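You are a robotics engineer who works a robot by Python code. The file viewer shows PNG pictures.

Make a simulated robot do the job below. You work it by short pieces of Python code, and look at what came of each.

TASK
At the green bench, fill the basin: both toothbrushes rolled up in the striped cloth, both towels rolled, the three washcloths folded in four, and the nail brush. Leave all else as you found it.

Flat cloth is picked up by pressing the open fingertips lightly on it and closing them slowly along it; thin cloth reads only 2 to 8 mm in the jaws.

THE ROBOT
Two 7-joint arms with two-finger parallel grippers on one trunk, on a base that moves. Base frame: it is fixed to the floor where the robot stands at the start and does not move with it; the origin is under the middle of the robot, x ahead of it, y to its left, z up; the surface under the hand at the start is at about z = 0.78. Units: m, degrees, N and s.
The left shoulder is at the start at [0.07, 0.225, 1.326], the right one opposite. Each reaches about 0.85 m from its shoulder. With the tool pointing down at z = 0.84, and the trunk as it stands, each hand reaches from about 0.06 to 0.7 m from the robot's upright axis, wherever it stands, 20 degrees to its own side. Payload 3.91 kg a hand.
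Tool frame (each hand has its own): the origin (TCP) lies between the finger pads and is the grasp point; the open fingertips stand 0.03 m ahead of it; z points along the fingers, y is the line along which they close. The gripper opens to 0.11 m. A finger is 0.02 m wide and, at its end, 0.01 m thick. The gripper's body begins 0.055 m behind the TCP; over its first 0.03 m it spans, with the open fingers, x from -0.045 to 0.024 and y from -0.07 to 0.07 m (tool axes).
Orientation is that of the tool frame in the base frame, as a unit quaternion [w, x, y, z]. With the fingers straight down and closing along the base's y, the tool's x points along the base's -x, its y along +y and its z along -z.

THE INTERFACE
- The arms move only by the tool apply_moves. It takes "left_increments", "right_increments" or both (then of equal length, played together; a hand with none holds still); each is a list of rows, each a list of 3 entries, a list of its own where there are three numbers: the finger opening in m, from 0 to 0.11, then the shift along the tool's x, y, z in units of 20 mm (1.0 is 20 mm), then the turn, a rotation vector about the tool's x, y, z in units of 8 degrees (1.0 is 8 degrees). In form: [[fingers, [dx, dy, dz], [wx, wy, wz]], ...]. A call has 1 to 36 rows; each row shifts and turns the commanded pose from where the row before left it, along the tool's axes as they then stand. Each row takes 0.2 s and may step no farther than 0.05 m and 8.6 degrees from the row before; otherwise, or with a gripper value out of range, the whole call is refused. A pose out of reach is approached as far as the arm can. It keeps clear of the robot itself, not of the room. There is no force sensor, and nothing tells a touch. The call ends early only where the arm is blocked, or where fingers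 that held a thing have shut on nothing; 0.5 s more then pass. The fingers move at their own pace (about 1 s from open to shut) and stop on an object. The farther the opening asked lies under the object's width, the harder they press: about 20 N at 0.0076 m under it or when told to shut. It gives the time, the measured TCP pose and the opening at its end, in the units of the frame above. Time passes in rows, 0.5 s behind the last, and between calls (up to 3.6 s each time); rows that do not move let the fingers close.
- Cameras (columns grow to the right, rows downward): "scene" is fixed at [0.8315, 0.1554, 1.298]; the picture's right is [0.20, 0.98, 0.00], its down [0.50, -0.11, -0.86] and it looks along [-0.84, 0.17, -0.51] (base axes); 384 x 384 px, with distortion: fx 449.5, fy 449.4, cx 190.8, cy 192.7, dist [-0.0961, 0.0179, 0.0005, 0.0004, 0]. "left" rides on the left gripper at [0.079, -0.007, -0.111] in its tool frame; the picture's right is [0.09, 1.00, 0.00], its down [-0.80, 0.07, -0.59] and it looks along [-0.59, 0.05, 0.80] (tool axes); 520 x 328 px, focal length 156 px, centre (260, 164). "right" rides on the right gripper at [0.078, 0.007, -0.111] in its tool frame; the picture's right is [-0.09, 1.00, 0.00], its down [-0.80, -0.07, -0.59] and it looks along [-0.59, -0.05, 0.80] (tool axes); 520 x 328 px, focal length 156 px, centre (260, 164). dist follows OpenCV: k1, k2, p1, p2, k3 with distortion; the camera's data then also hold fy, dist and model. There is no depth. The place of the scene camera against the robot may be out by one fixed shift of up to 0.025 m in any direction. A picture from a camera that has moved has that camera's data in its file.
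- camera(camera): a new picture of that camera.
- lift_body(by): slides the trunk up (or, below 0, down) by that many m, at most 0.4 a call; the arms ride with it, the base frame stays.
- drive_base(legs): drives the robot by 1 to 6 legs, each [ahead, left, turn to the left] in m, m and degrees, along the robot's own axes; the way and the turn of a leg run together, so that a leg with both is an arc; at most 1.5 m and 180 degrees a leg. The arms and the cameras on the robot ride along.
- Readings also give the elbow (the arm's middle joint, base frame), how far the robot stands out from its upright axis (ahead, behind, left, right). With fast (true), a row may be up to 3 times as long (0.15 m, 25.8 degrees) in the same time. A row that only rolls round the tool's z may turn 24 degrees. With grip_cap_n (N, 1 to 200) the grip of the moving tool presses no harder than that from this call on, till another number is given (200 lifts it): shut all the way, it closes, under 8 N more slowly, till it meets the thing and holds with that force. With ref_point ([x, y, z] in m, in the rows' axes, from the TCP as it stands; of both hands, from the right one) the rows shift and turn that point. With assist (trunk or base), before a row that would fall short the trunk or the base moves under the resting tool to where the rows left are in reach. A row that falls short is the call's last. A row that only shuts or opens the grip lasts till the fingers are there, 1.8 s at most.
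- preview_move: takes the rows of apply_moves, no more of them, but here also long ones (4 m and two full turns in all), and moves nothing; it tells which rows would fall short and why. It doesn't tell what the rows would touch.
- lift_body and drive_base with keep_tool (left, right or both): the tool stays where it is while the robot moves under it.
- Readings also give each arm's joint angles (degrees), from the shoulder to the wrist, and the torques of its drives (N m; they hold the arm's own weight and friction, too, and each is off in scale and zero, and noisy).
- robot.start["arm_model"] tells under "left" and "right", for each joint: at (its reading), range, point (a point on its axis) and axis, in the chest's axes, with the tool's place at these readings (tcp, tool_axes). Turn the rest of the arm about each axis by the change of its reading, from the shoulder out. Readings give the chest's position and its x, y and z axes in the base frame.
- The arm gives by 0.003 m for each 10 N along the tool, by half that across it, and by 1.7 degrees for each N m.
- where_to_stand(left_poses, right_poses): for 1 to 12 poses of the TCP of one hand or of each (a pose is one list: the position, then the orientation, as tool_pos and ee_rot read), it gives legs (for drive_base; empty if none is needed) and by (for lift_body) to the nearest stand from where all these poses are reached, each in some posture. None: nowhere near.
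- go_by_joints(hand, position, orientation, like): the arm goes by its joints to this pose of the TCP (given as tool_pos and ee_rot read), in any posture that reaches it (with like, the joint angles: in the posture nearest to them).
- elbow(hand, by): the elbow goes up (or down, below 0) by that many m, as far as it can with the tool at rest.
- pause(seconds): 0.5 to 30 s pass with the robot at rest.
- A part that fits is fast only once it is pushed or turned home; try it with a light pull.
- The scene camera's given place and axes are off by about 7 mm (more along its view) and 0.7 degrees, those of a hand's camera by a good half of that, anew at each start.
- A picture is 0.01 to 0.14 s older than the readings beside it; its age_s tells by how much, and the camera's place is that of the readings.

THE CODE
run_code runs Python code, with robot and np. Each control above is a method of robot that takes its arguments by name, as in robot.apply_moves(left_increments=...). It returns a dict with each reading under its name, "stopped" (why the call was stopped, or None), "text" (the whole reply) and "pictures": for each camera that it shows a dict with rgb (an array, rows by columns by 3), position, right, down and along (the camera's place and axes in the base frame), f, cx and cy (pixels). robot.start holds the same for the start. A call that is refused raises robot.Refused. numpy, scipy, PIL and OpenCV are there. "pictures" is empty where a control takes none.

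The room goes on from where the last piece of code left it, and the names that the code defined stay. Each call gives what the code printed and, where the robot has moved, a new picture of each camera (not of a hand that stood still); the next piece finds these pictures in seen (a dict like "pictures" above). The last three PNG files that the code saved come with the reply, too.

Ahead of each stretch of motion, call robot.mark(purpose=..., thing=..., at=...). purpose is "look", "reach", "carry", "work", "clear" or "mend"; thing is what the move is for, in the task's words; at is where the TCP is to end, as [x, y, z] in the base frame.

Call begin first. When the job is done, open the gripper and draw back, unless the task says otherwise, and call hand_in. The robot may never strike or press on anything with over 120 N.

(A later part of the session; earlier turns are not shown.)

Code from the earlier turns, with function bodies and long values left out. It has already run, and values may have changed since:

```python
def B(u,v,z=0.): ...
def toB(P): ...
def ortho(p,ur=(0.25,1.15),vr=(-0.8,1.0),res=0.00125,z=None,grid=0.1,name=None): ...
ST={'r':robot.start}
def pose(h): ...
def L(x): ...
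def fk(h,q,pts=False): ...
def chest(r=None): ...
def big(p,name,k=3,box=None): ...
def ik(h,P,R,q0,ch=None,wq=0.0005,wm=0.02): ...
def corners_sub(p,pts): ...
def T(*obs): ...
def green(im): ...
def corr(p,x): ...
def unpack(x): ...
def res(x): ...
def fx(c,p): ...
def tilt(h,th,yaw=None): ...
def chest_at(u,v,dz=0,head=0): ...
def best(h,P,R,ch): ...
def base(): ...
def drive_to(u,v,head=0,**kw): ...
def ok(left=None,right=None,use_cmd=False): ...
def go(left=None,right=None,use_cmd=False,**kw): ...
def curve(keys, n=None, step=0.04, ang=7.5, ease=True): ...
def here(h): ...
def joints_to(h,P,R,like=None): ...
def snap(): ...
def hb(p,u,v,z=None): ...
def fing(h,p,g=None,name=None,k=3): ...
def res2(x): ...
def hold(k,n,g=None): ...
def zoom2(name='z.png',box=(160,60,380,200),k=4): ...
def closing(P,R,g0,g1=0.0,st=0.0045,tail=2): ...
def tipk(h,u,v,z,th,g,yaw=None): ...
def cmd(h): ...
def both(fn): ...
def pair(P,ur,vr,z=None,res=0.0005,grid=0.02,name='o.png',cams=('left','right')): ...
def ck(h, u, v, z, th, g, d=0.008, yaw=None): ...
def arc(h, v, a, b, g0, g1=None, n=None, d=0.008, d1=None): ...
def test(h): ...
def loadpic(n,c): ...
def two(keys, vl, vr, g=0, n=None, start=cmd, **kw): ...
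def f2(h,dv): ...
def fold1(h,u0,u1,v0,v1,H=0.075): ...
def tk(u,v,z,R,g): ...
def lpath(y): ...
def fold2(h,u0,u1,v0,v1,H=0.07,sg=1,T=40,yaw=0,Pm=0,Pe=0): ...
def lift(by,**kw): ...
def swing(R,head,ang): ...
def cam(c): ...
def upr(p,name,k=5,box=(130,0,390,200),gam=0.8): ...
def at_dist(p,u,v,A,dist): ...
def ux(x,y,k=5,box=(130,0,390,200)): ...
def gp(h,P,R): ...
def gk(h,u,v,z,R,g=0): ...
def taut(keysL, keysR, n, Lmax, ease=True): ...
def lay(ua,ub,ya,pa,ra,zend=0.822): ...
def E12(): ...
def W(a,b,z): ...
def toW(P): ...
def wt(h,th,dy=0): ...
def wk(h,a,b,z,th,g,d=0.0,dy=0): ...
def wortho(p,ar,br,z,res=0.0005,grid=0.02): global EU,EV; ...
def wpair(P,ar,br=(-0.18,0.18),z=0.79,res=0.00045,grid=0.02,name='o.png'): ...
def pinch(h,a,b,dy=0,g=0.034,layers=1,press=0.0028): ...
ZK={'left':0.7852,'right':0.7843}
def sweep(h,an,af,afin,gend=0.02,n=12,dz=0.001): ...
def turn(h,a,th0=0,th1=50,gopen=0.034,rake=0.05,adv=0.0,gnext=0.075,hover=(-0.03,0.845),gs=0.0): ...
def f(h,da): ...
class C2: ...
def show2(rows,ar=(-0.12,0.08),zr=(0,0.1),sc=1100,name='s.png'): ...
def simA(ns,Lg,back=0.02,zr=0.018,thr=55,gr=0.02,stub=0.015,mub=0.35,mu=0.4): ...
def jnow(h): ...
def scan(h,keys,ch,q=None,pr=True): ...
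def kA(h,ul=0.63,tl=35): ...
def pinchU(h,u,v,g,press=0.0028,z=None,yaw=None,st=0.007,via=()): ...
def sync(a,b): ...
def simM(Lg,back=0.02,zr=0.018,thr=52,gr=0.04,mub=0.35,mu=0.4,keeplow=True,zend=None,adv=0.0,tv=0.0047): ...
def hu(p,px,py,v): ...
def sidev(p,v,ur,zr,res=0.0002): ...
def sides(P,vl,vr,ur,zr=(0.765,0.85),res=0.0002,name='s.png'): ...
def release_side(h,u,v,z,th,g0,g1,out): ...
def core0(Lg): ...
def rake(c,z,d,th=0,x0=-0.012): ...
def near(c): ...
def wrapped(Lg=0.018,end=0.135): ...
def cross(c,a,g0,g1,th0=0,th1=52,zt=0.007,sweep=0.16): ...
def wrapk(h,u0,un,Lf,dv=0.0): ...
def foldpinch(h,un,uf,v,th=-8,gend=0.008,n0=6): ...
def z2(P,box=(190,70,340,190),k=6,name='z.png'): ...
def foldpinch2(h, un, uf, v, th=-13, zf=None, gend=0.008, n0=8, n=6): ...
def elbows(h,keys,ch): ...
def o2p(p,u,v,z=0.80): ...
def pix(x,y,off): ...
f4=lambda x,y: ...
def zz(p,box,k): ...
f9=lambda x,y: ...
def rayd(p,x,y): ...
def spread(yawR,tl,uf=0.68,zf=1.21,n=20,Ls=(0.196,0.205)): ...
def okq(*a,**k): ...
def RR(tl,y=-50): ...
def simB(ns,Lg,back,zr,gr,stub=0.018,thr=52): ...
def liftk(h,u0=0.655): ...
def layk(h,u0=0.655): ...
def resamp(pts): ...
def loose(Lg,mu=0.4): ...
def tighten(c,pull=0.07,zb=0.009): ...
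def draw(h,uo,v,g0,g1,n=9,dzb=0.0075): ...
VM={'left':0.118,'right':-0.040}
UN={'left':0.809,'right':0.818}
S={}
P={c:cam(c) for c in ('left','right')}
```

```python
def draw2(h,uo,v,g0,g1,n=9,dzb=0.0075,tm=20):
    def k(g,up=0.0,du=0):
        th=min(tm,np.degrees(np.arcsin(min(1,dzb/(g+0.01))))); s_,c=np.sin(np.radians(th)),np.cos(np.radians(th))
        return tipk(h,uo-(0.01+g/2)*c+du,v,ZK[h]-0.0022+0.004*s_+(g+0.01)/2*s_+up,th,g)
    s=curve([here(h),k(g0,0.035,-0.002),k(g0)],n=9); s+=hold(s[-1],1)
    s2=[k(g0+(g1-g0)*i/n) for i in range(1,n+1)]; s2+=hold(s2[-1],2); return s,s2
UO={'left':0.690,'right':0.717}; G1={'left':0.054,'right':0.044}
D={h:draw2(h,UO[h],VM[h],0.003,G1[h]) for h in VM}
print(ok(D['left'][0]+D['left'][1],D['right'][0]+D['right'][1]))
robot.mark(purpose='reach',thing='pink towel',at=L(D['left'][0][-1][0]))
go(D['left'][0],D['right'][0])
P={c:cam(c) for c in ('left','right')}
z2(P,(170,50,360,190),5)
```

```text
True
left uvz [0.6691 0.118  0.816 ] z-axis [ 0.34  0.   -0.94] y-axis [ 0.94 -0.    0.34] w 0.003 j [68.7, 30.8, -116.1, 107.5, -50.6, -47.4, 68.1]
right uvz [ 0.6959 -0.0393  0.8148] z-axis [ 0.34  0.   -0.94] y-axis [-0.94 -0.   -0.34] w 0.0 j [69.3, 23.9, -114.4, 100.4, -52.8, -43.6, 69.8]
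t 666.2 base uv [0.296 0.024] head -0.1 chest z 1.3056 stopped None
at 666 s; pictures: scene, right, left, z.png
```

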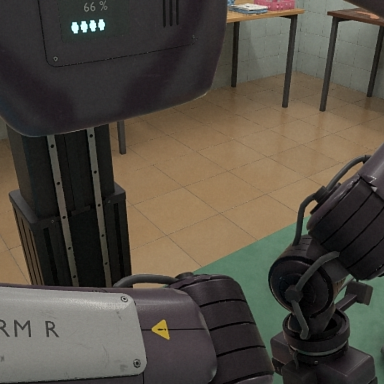

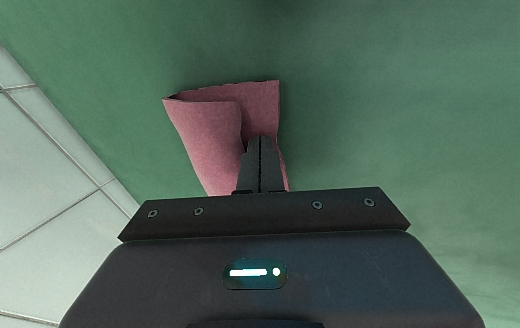

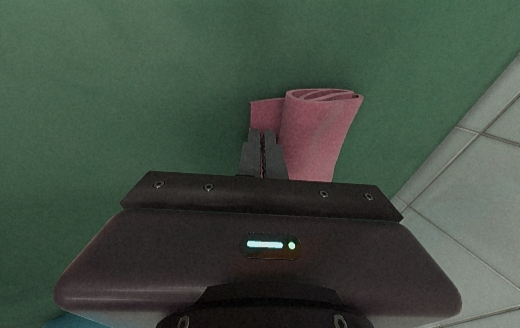

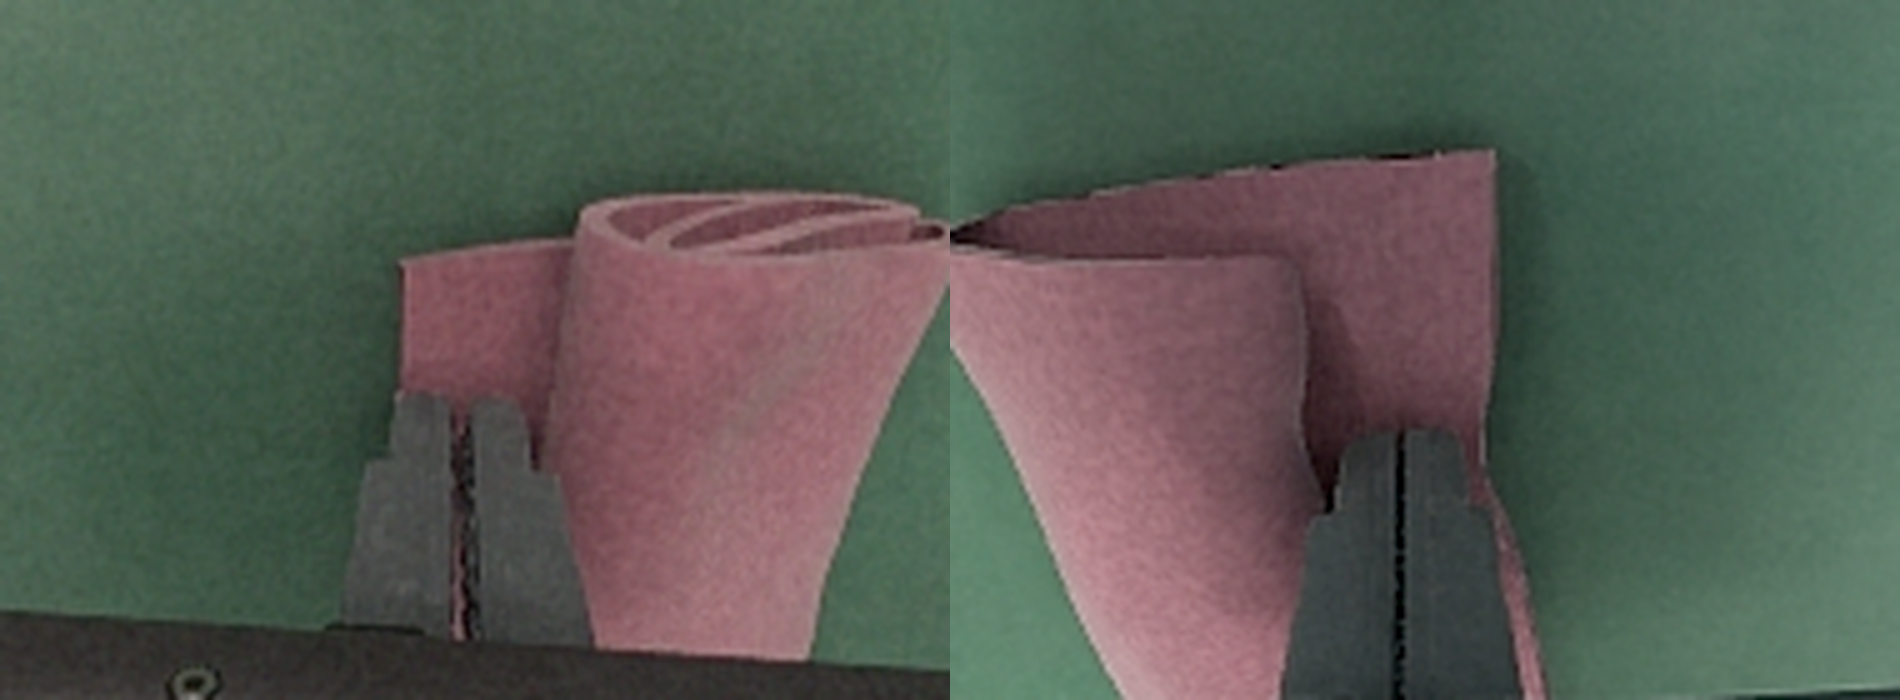

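```python
def push2(h,un,v,g0,g1,n=9,dzb=0.0085,tm=20):
    def k(g):
        th=min(tm,np.degrees(np.arcsin(min(1,dzb/(g+0.01))))); s_,c=np.sin(np.radians(th)),np.cos(np.radians(th))
        return tipk(h,un+(0.01+g/2)*c,v,ZK[h]-0.0026+0.004*s_+(g+0.01)/2*s_,th,g)
    gs=[g0+(g1-g0)*(i/n)**1.25 for i in range(1,n+1)]
    s2=[k(g) for g in gs]; s2+=hold(s2[-1],2); return s2
c20=np.cos(np.radians(20))
S={h:push2(h,UO[h]-0.023*c20+0.001,VM[h],0.003,G1[h]) for h in VM}
robot.mark(purpose='work',thing='pink towel',at=L(S['left'][-1][0]))
go(S['left'],S['right'],use_cmd=True)
P={c:cam(c) for c in ('left','right')}
z2(P,(200,50,390,190),5)
pair(P,(0.62,0.88),(-0.14,0.22),z=0.795)
```

```text
left uvz [0.7013 0.1173 0.8183] z-axis [ 0.13  0.   -0.99] y-axis [ 0.99 -0.    0.13] w 0.054 j [71.4, 28.1, -111.0, 97.0, -58.8, -26.6, 65.7]
right uvz [ 0.7229 -0.0394  0.8179] z-axis [ 0.16  0.   -0.99] y-axis [-0.99  0.   -0.16] w 0.044 j [70.6, 22.1, -109.1, 90.9, -59.5, -26.8, 66.0]
t 668.5 base uv [0.296 0.024] head -0.1 chest z 1.3053 stopped None
at 669 s; pictures: scene, right, left, z.png, o.png
```

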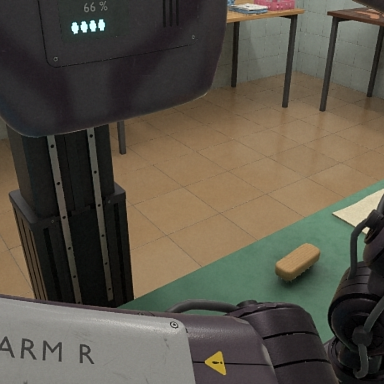

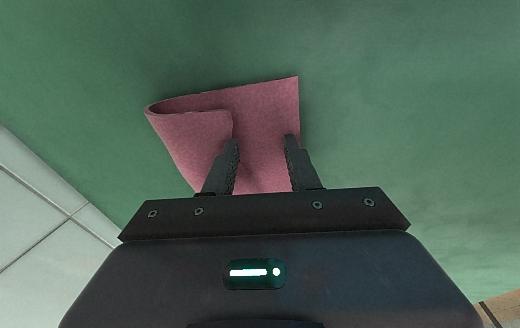

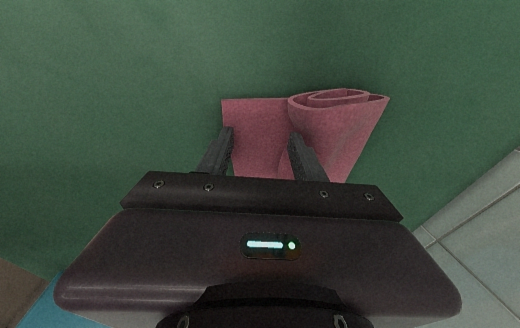

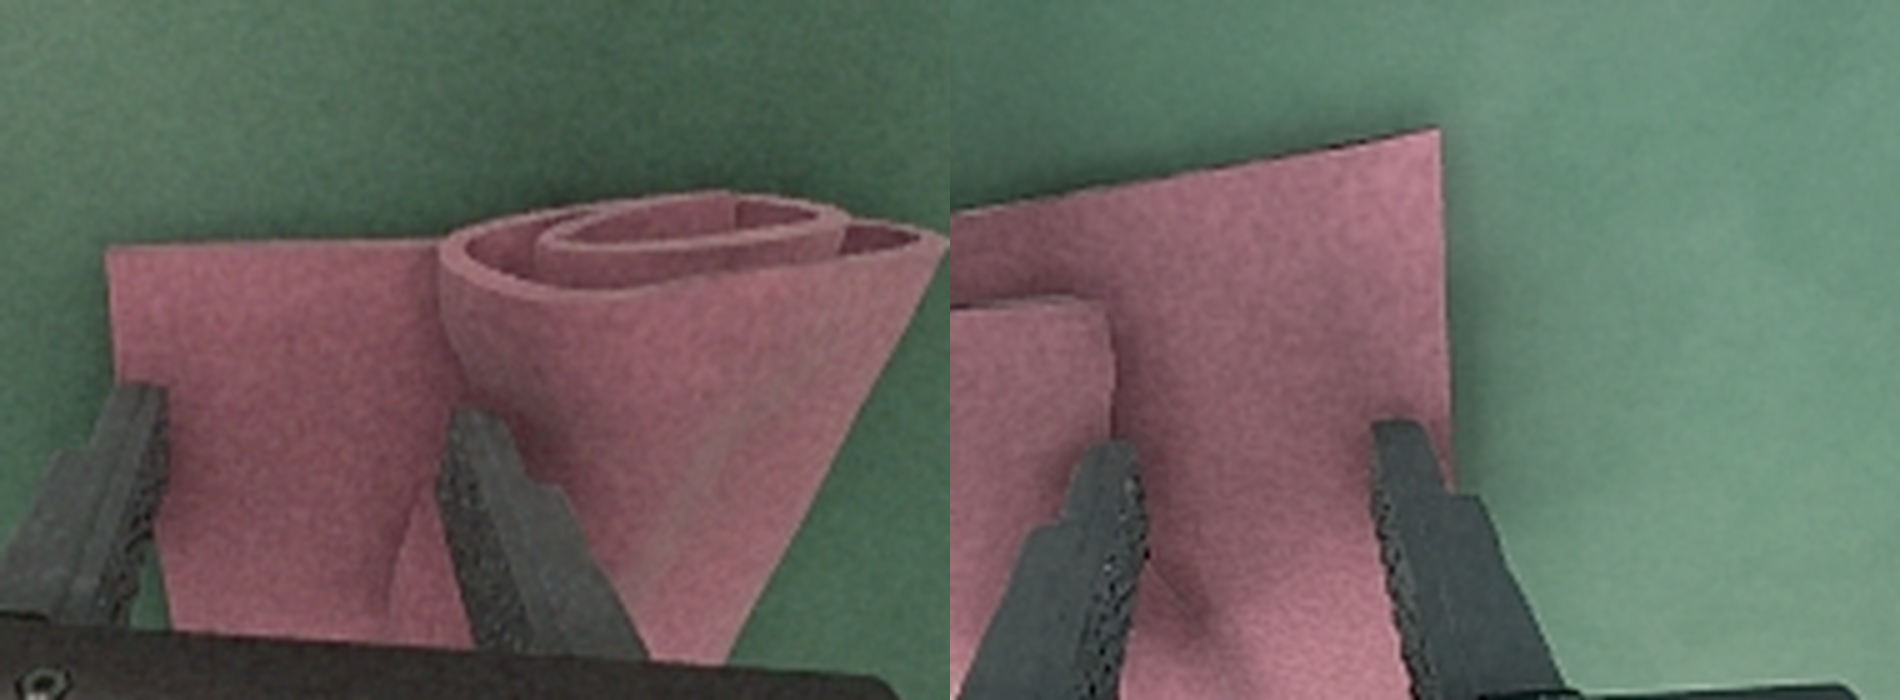

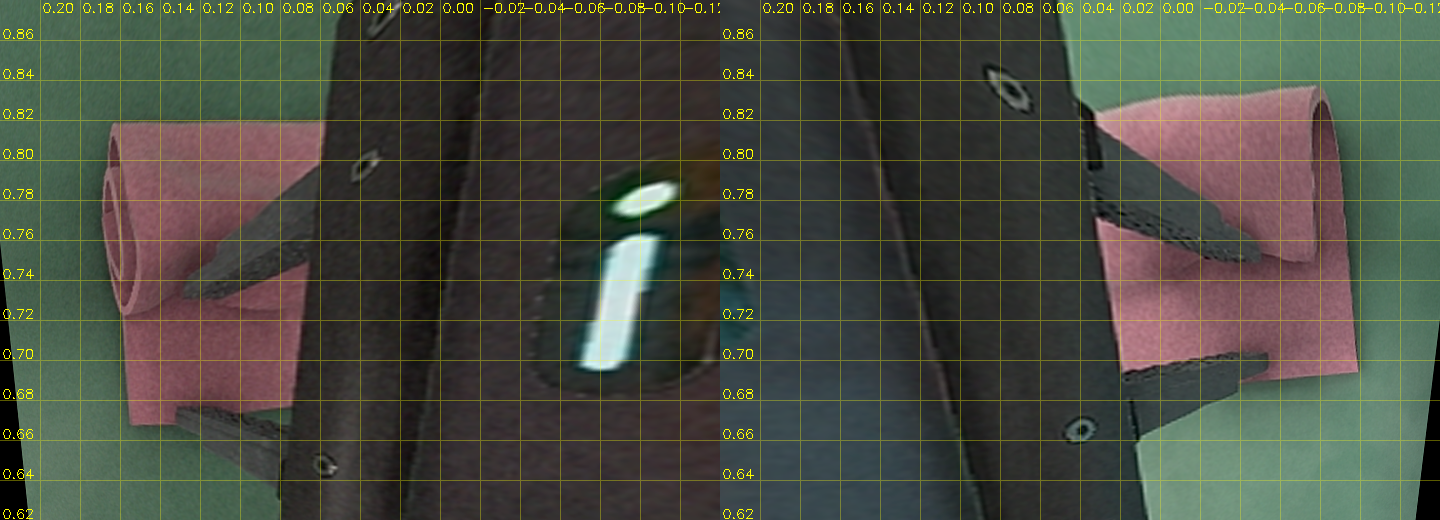

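```python
S={}
for h in VM:
    p=toB(pose(h)[0]); u=p[0]+0.004
    S[h]=curve([here(h),tipk(h,u-0.001,p[1],0.822,6,0.045),tipk(h,u+0.025,VM[h],0.854,0,0.045),tipk(h,0.79 if h=='left' else 0.80,VM[h],0.858,-5,0.046)],n=9)
robot.mark(purpose='reach',thing='pink towel',at=L(S['left'][-1][0]))
go(S['left'],S['right'])
P={c:cam(c) for c in ('left','right')}
z2(P,(170,50,360,190),5)
pair(P,(0.62,0.88),(-0.14,0.22),z=0.795)
```

```text
left uvz [0.7939 0.1187 0.8869] z-axis [-0.08 -0.   -1.  ] y-axis [ 1.    0.   -0.08] w 0.0451 j [81.1, 20.1, -106.2, 75.6, -71.6, 0.4, 56.5]
right uvz [ 0.8035 -0.0399  0.8863] z-axis [-0.08  0.   -1.  ] y-axis [-1.    0.    0.08] w 0.044 j [80.2, 13.4, -105.3, 68.7, -72.8, 1.2, 56.1]
t 670.8 base uv [0.296 0.024] head -0.1 chest z 1.3056 stopped None
at 671 s; pictures: scene, right, left, z.png, o.png
```

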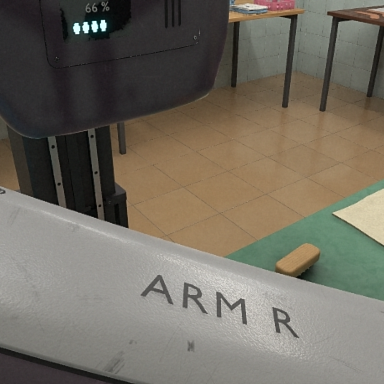

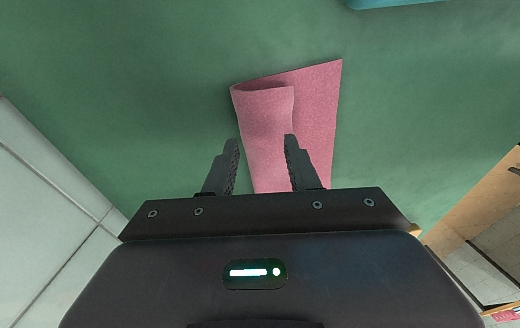

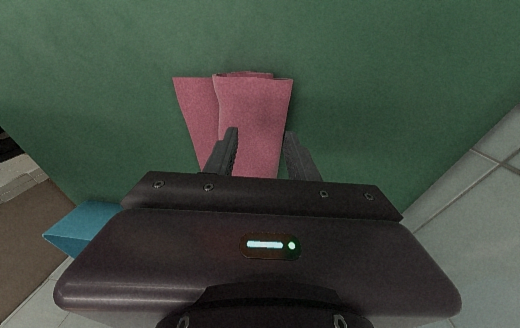

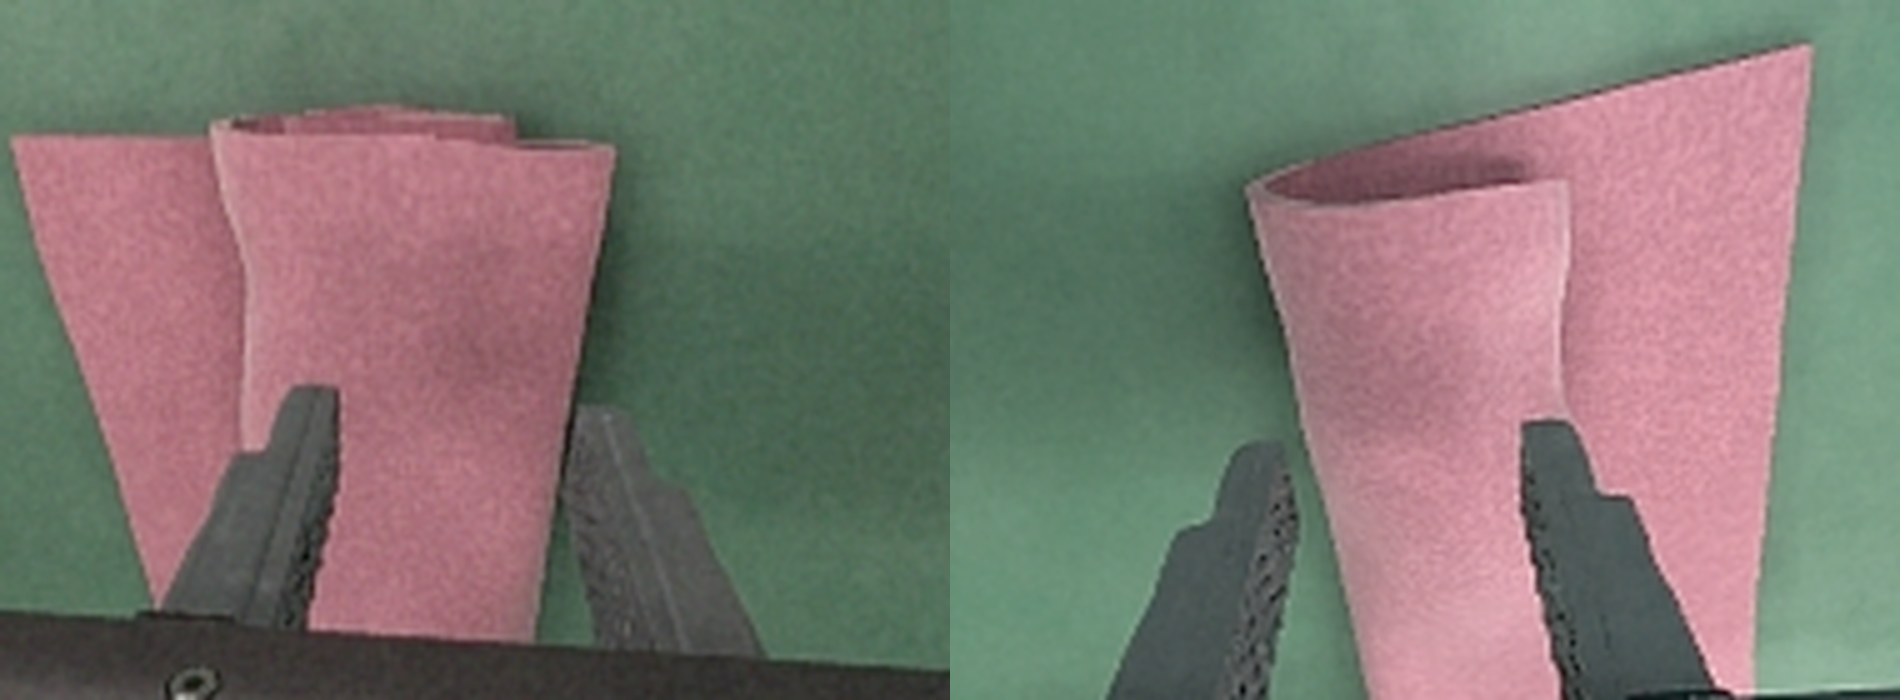

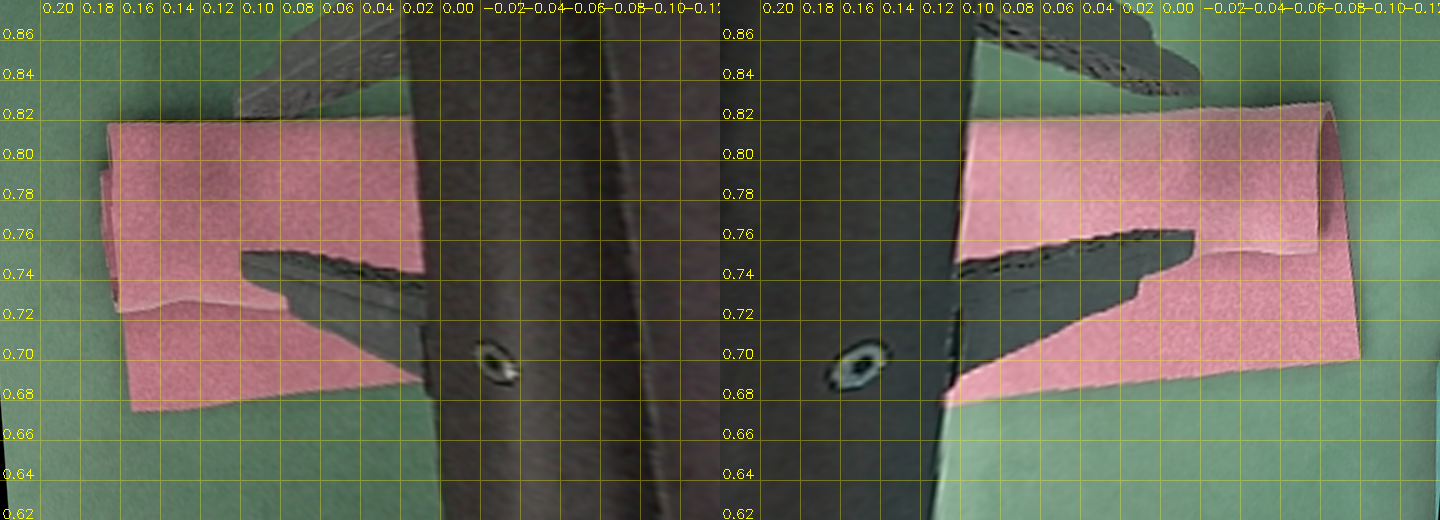

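```python
VB={'left':-0.306,'right':-0.464}
def laykeys(h): 
    v=VB[h]
    return [tipk(h,0.54,v,1.0,22,0),tipk(h,0.543,v,0.89,26,0),tipk(h,0.57,v,0.855,28,0),tipk(h,0.592,v,0.828,30,0),tipk(h,0.575,v,0.82,38,0),tipk(h,0.562,v,0.81,42,0),tipk(h,0.53,v,0.87,30,0.04)]
for bu in (0.06,0.10,0.14):
    for dz in (-0.02,0.04):
        ch=chest_at(bu,-0.17,dz)
        print(bu,dz,[np.round(scan(h,laykeys(h),ch,pr=False),3) for h in VB])
ch=chest_at(0.10,-0.17,-0.02)
for h in VB: scan(h,laykeys(h),ch)
```

```text
0.06 -0.02 [array([0.   , 8.278]), array([ 0.   , 16.844])]
0.06 0.04 [array([0.   , 8.848]), array([ 0.   , 23.612])]
0.1 -0.02 [array([0.   , 7.321]), array([ 0.   , 14.945])]
0.1 0.04 [array([0.  , 7.67]), array([ 0.  , 20.55])]
0.14 -0.02 [array([0.   , 5.558]), array([0.   , 8.279])]
0.14 0.04 [array([0.   , 5.625]), array([ 0.   , 13.188])]
   left [ 0.53 -0.31  1.03] [ 108.  -16. -111.   88.  -69.   -3.  104.] 0.0 0.0 7.3
   left [ 0.53 -0.31  0.92] [  80.  -14. -108.   77.  -73.  -32.   92.] 0.0 0.0 9.2
   left [ 0.56 -0.31  0.88] [ 52.  -7. -82.  69. -67. -64.  56.] 0.0 0.0 16.3
   left [ 0.58 -0.31  0.85] [ 38.  -3. -73.  71. -25. -74.   8.] 0.0 0.0 20.2
   left [ 0.56 -0.31  0.84] [ 38.   0. -87.  75.  -1. -75.  -2.] 0.0 0.0 23.1
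   left [ 0.54 -0.31  0.83] [ 37.  -0. -95.  75.  17. -75. -11.] 0.0 0.0 22.7
   left [ 0.52 -0.31  0.9 ] [ 30.   1. -74.  88.  -7. -87.  -8.] 0.0 0.0 24.0
   right [ 0.53 -0.46  1.03] [  94.   78. -101.  128.  -69.  -20.   46.] 0.0 0.0 14.9
   right [ 0.53 -0.46  0.92] [ 37.  76. -65. 120. -46. -36.  25.] 0.0 0.0 24.0
   right [ 0.56 -0.46  0.88] [ 26.  70. -56. 112. -39. -38.  14.] 0.0 0.0 32.1
   right [ 0.58 -0.46  0.85] [ 19.  64. -51. 105. -33. -39.   4.] 0.0 0.0 38.8
   right [ 0.56 -0.46  0.84] [ 10.  67. -53. 109.  -8. -39.  -8.] 0.0 0.0 34.9
   right [ 0.54 -0.46  0.83] [  6.  67. -57. 109.   6. -37. -16.] 0.0 0.0 34.9
   right [ 0.51 -0.46  0.9 ] [  9.  76. -44. 121. -33. -41.  12.] 0.0 0.0 22.5
at 671 s; pictures: none, as the robot has not moved
```

```python
UN={'left':0.769,'right':0.787}; UF={'left':0.829,'right':0.836}
S={'left':foldpinch2('left',UN['left'],UF['left'],VM['left'],th=-6.5,n=8),'right':foldpinch2('right',UN['right'],UF['right'],VM['right'],th=-8,n=8)}
robot.mark(purpose='reach',thing='pink towel',at=L(S['left'][-1][0]))
go(S['left'],S['right'])
P={c:cam(c) for c in ('left','right')}
z2(P,(170,50,360,190),5)
```

```text
left uvz [0.7791 0.1171 0.8226] z-axis [-0.11 -0.   -0.99] y-axis [ 0.99  0.   -0.11] w 0.01 j [73.8, 16.3, -108.3, 67.2, -66.9, -0.8, 52.6]
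right uvz [ 0.7979 -0.0379  0.823 ] z-axis [-0.14  0.   -0.99] y-axis [-0.99 -0.01  0.14] w 0.014 j [73.2, 7.1, -108.1, 54.5, -69.0, 3.7, 49.0]
t 675.5 base uv [0.296 0.024] head -0.1 chest z 1.3057 stopped None
at 676 s; pictures: scene, right, left, z.png
```

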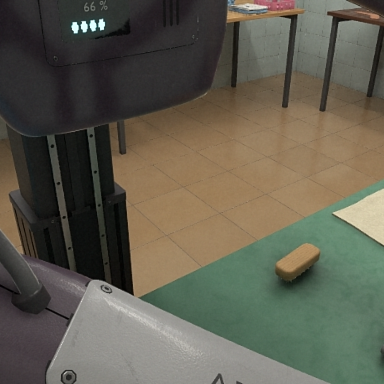

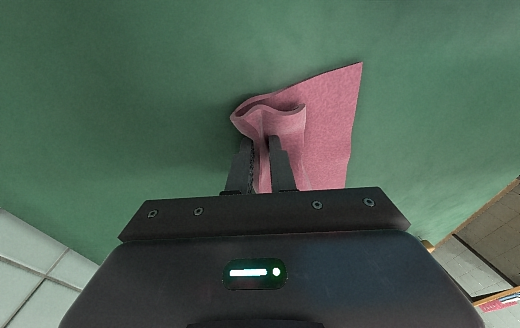

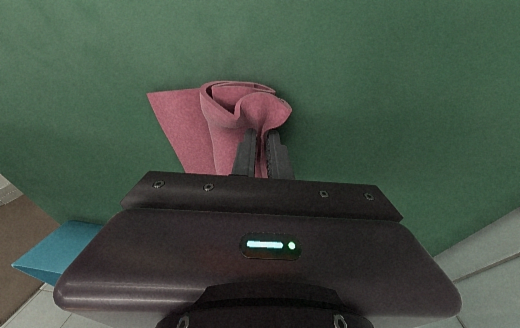

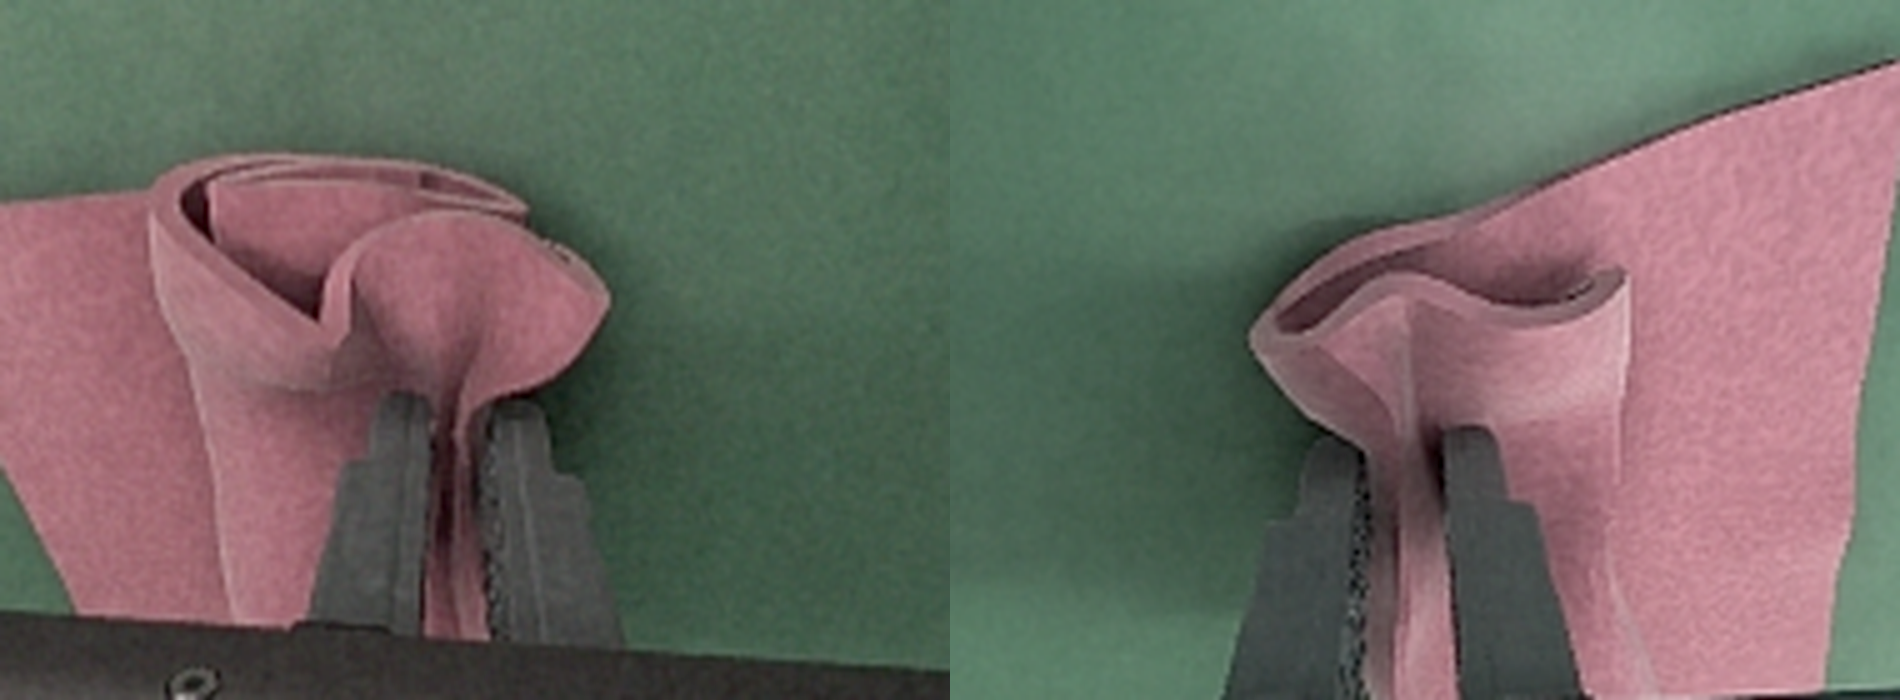

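```python
S={}
for h in VM:
    un=UN[h]
    S[h]=curve([here(h)[:2]+(0,),tipk(h,un+0.002,VM[h],0.815,-3,0),tipk(h,0.755+(0 if h=='left' else 0.012),VM[h],0.865,12,0)],n=8)
robot.mark(purpose='carry',thing='pink towel',at=L(B(0.55,-0.306,0.835)))
go(S['left'],S['right'])
P={c:cam(c) for c in ('left','right')}
z2(P,(170,50,360,190),5)
```

```text
left uvz [0.746  0.1184 0.8886] z-axis [ 0.2   0.   -0.98] y-axis [ 0.98 -0.    0.2 ] w 0.0078 j [80.2, 29.8, -108.0, 101.2, -64.8, -24.0, 69.1]
right uvz [ 0.7577 -0.0416  0.8874] z-axis [ 0.21 -0.   -0.98] y-axis [-0.98 -0.   -0.21] w 0.0111 j [79.8, 23.5, -107.1, 95.8, -65.8, -22.9, 70.3]
t 678.1 base uv [0.296 0.024] head -0.1 chest z 1.3053 stopped None
at 679 s; pictures: scene, right, left, z.png
```

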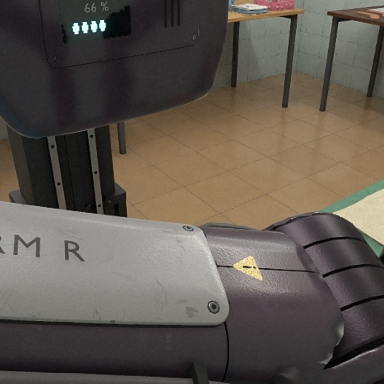

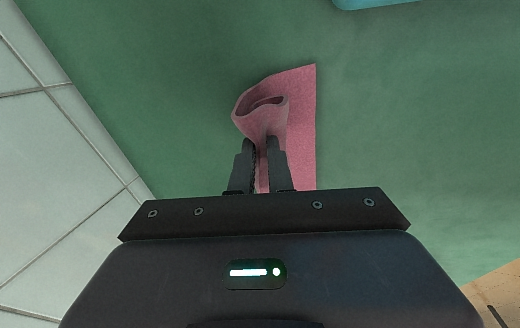

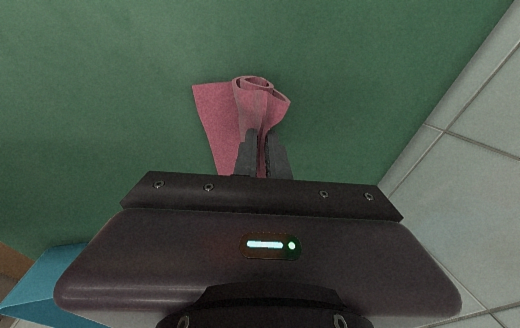

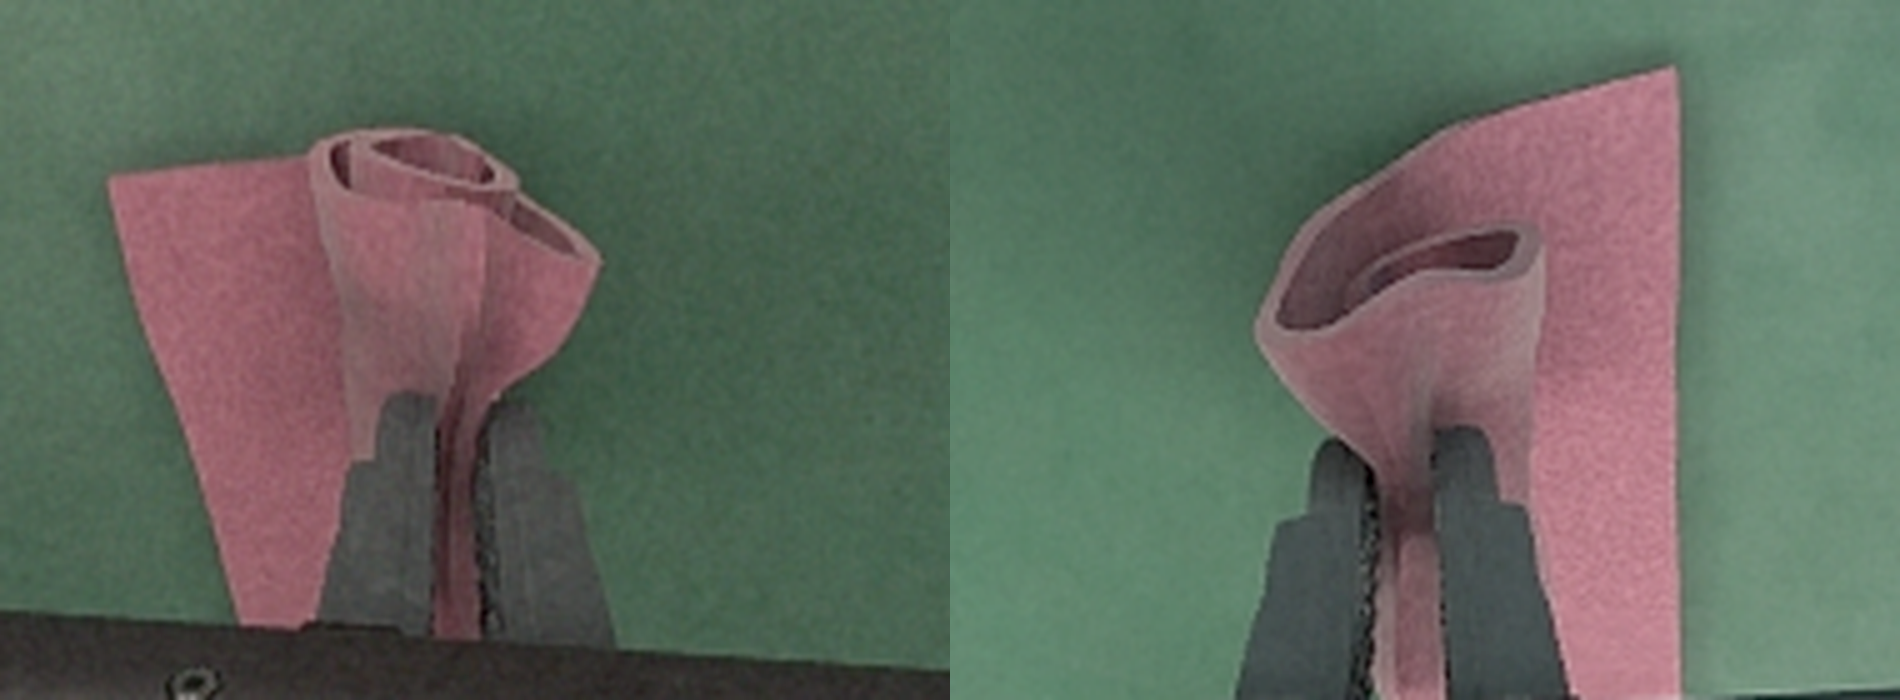

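```python
S={}
for h in VM:
    S[h]=curve([cmd(h),tipk(h,0.752,VM[h],0.93,20,0),tipk(h,0.765,VM[h],1.012,26,0)],n=10)
go(S['left'],S['right'],use_cmd=True)
P={c:cam(c) for c in ('left','right')}
z2(P,(170,50,360,190),5)
```

```text
left uvz [0.749  0.1183 1.0324] z-axis [ 0.43  0.   -0.9 ] y-axis [ 0.9  -0.01  0.43] w 0.0078 j [105.0, 31.6, -111.3, 121.8, -71.4, -22.0, 87.9]
right uvz [ 0.7487 -0.0416  1.0314] z-axis [ 0.43 -0.01 -0.9 ] y-axis [-0.9  -0.   -0.43] w 0.0108 j [105.2, 24.3, -111.2, 118.6, -72.0, -20.7, 92.8]
t 682.5 base uv [0.296 0.024] head -0.1 chest z 1.3046 stopped None
at 684 s; pictures: scene, right, left, z.png
```

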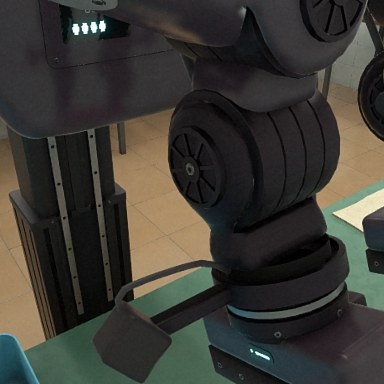

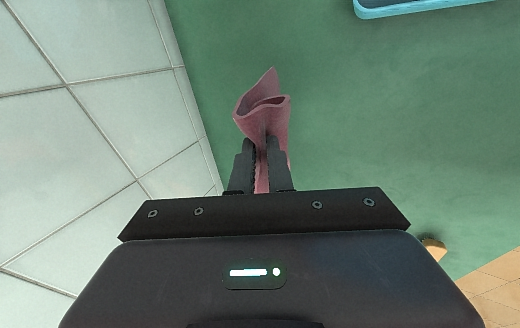

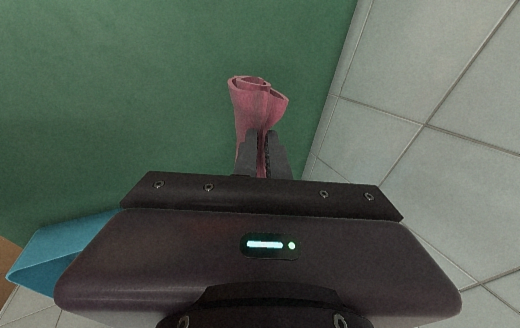

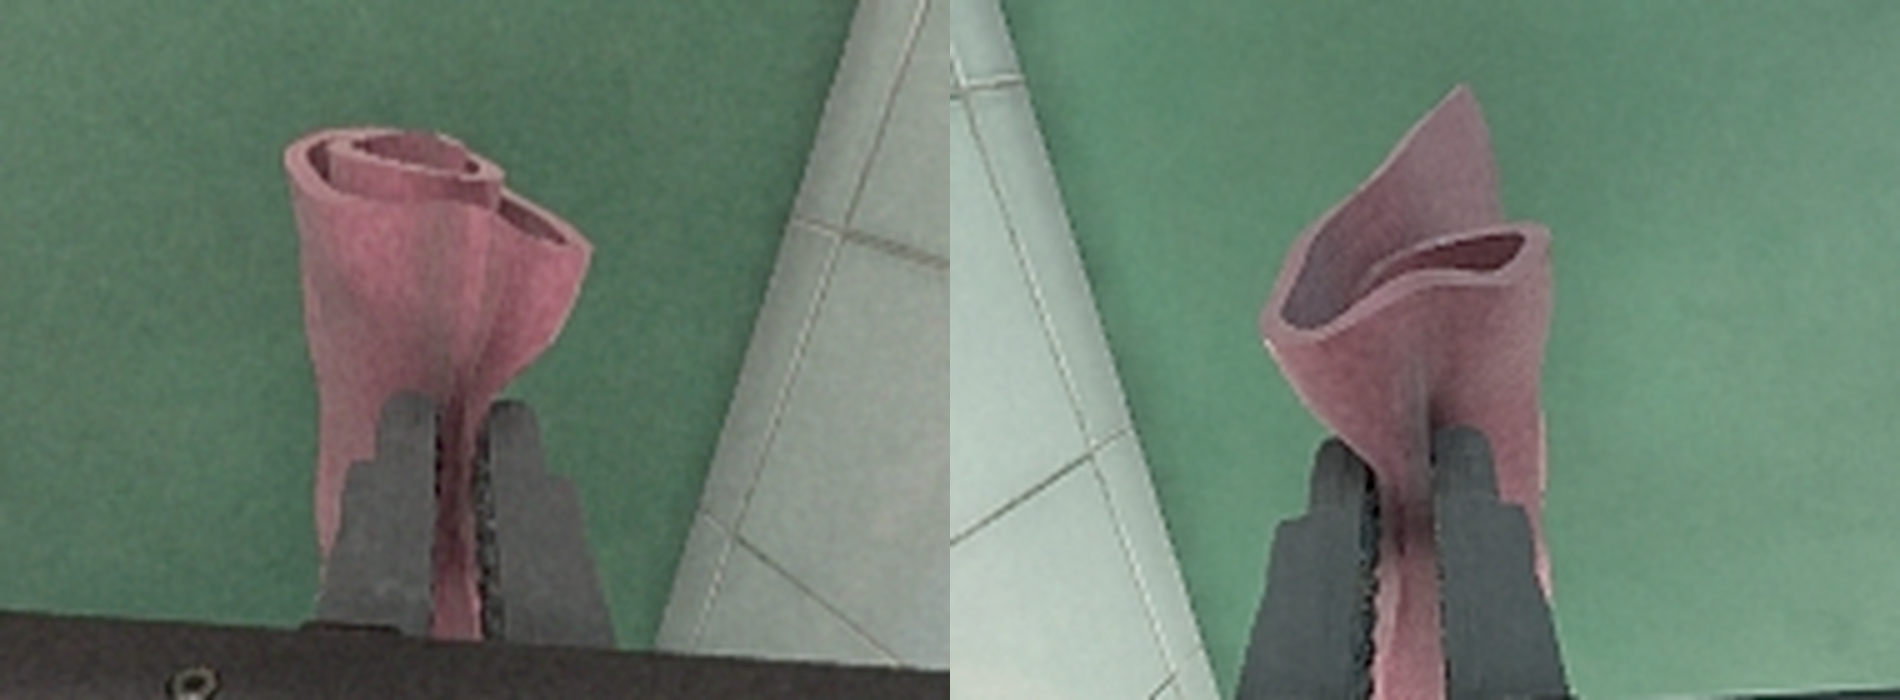

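```python
drive_to(0.085,-0.17,0)
print(pose('left')[0].round(3))
S={}
for h in VM:
    p=toB(pose(h)[0]+pose(h)[1].apply([0,0,0.03]))
    S[h]=curve([here(h)[:2]+(0,),tipk(h,0.548,p[1]+(VB[h]-p[1])*0.65,1.005,28,0),tipk(h,0.545,VB[h],0.935,30,0)],n=15)
print(ok(S['left'],S['right']))
```

```text
left uvz [ 0.5383 -0.0781  1.0327] z-axis [ 0.43  0.   -0.9 ] y-axis [ 0.9  -0.01  0.43] w 0.0078 j [105.0, 31.4, -111.3, 121.6, -71.6, -21.9, 88.0]
right uvz [ 0.5379 -0.2378  1.0315] z-axis [ 0.43 -0.01 -0.9 ] y-axis [-0.9  -0.   -0.43] w 0.0108 j [105.2, 24.3, -111.2, 118.6, -72.0, -20.8, 92.7]
t 687.1 base uv [ 0.084 -0.176] head -0.2 chest z 1.3047 stopped None
[0.522 0.152 1.033]
True
at 688 s; pictures: scene, right, left
```

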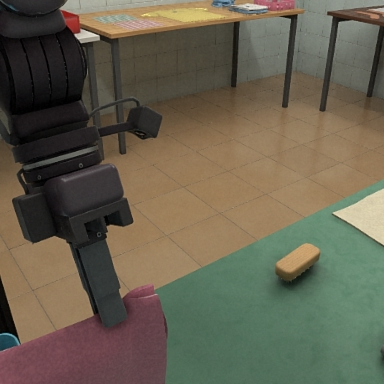

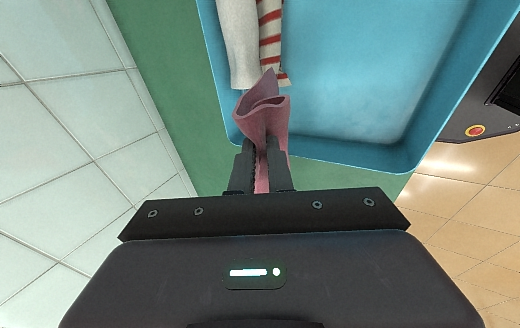

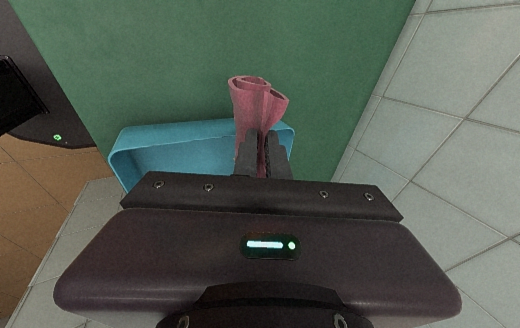

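```python
print(ST['r']['text'][:1500])
elbows('right',S['right'][::2]+laykeys('right')[1:],chest())
P={c:cam(c) for c in ('left','right')}
ortho(P['right'],(0.35,0.75),(-0.66,-0.12),res=0.0006,z=0.79,grid=0.02,name='o.png');
```

```text
time: 687.1
left_tool_pos: [0.5222, 0.1522, 1.0327]
left_ee_rot: [0.118, 0.531, 0.818, 0.188]
left_width: 0.0078
left_joint angles: [105.0, 31.4, -111.3, 121.6, -71.6, -21.9, 88.0]
left_joint torques: [13.55, 0.34, 5.96, -1.44, -0.5, -0.44, -0.06]
left_elbow: [0.296, 0.346, 1.366]
right_tool_pos: [0.5881, 0.0067, 1.0315]
right_ee_rot: [-0.186, 0.82, -0.528, 0.123]
right_width: 0.0108
right_joint angles: [105.2, 24.3, -111.2, 118.6, -72.0, -20.8, 92.7]
right_joint torques: [15.27, 0.67, 6.27, -1.6, -0.44, -0.39, -0.07]
right_elbow: [0.598, -0.282, 1.372]
trunk travel left (down, up): [-0.8, 0.14]
robot x, y, heading: [0.1491, -0.1257, 24.3]
stands out: [0.48, 0.26, 0.44, 0.4]
chest position: [0.1527, -0.1205, 1.3047]
chest axes: [[0.9105, 0.4135, -0.0038], [-0.4135, 0.9105, 0.0], [0.0035, 0.0016, 1.0]]
   right [ 0.54 -0.25  1.03] [ 112.   23. -119.  120.  -65.  -18.   94.] 0.0 19.3 elbow [ 0.42 -0.5   1.4 ]
   right [ 0.54 -0.28  1.03] [ 111.   31. -119.  123.  -66.  -21.   89.] 0.0 18.5 elbow [ 0.41 -0.54  1.39]
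   right [ 0.54 -0.32  1.03] [ 109.   41. -117.  126.  -66.  -24.   81.] 0.0 17.6 elbow [ 0.38 -0.59  1.37]
   right [ 0.53 -0.36  1.03] [ 105.   52. -114.  128.  -67.  -27.   72.] 0.0 15.8 elbow [ 0.35 -0.63  1.35]
   right [ 0.53 -0.39  1.03] [ 100.   62. -109.  129.  -67.  -28.   62.] 0.0 14.7 elbow [ 0.31 -0.66  1.32]
   right [ 0.53 -0.42  1.01] [ 86.  71. -97. 129. -64. -32.  51.] 0.0 15.4 elbow [ 0.27 -0.68  1.29]
   right [ 0.53 -0.45  0.98] [ 65.  76. -81. 126. -57. -35.  39.] 0.0 17.5 elbow [ 0.24 -0.69  1.27]
   right [ 0.53 -0.46  0.96] [ 46.  78. -67. 124. -50. -36.  29.] 0.0 19.7 elbow [ 0.22 -0.69  1.25]
   right [ 0.53 -0.46  0.92] [ 43.  73. -69. 118. -48. -36.  26.] 0.0 26.3 elbow [ 0.23 -0.68  1.23]
   right [ 0.56 -0.46  0.88] [ 31.  67. -60. 110. -41. -38.  15.] 0.0 34.4 elbow [ 0.23 -0.67  1.2 ]
   right [ 0.58 -0.46  0.85] [ 23.  61. -52. 103. -34. -39.   4.] 0.0 41.1 elbow [ 0.23 -0.66  1.16]
   right [ 0.56 -0.46  0.84] [ 11.  64. -52. 107. -11. -40.  -9.] 0.0 36.7 elbow [ 0.2  -0.66  1.16]
   right [ 0.54 -0.46  0.83] [  8.  65. -55. 108.   3. -38. -16.] 0.0 36.4 elbow [ 0.19 -0.67  1.16]
   right [ 0.51 -0.46  0.9 ] [ 12.  73. -44. 119. -36. -42.  12.] 0.0 24.6 elbow [ 0.19 -0.68  1.21]
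at 688 s; pictures: o.png
```

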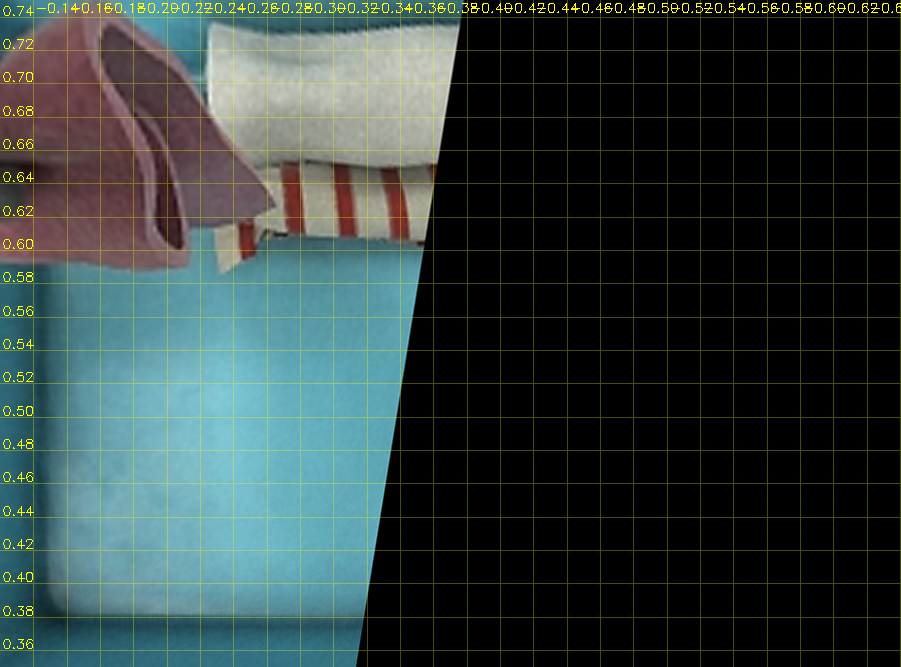

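```python
S={}
for h in VM:
    p=toB(pose(h)[0]+pose(h)[1].apply([0,0,0.03]))
    S[h]=curve([here(h)[:2]+(0,),tipk(h,0.54,p[1]+(VB[h]-p[1])*0.65,1.005,29,0),tipk(h,0.52,VB[h],0.94,30,0),tipk(h,0.518,VB[h],0.893,30,0),tipk(h,0.545,VB[h],0.868,30,0)],n=22)
go(S['left'],S['right'])
P={c:cam(c) for c in ('left','right')}
z2(P,(150,20,370,190),4)
pair(P,(0.46,0.72),(-0.56,-0.20),z=0.788)
```

```text
left uvz [ 0.5303 -0.3056  0.8939] z-axis [ 0.5   0.   -0.87] y-axis [0.87 0.   0.5 ] w 0.0078 j [81.4, -15.5, -115.6, 76.0, -67.2, -32.5, 93.6]
right uvz [ 0.5305 -0.4636  0.8939] z-axis [ 0.5  -0.   -0.87] y-axis [-0.87 -0.   -0.5 ] w 0.0108 j [83.2, 71.8, -122.0, 117.6, -27.7, -35.9, 27.2]
t 693.8 base uv [ 0.084 -0.176] head -0.2 chest z 1.3053 stopped None
at 694 s; pictures: scene, right, left, z.png, o.png
```

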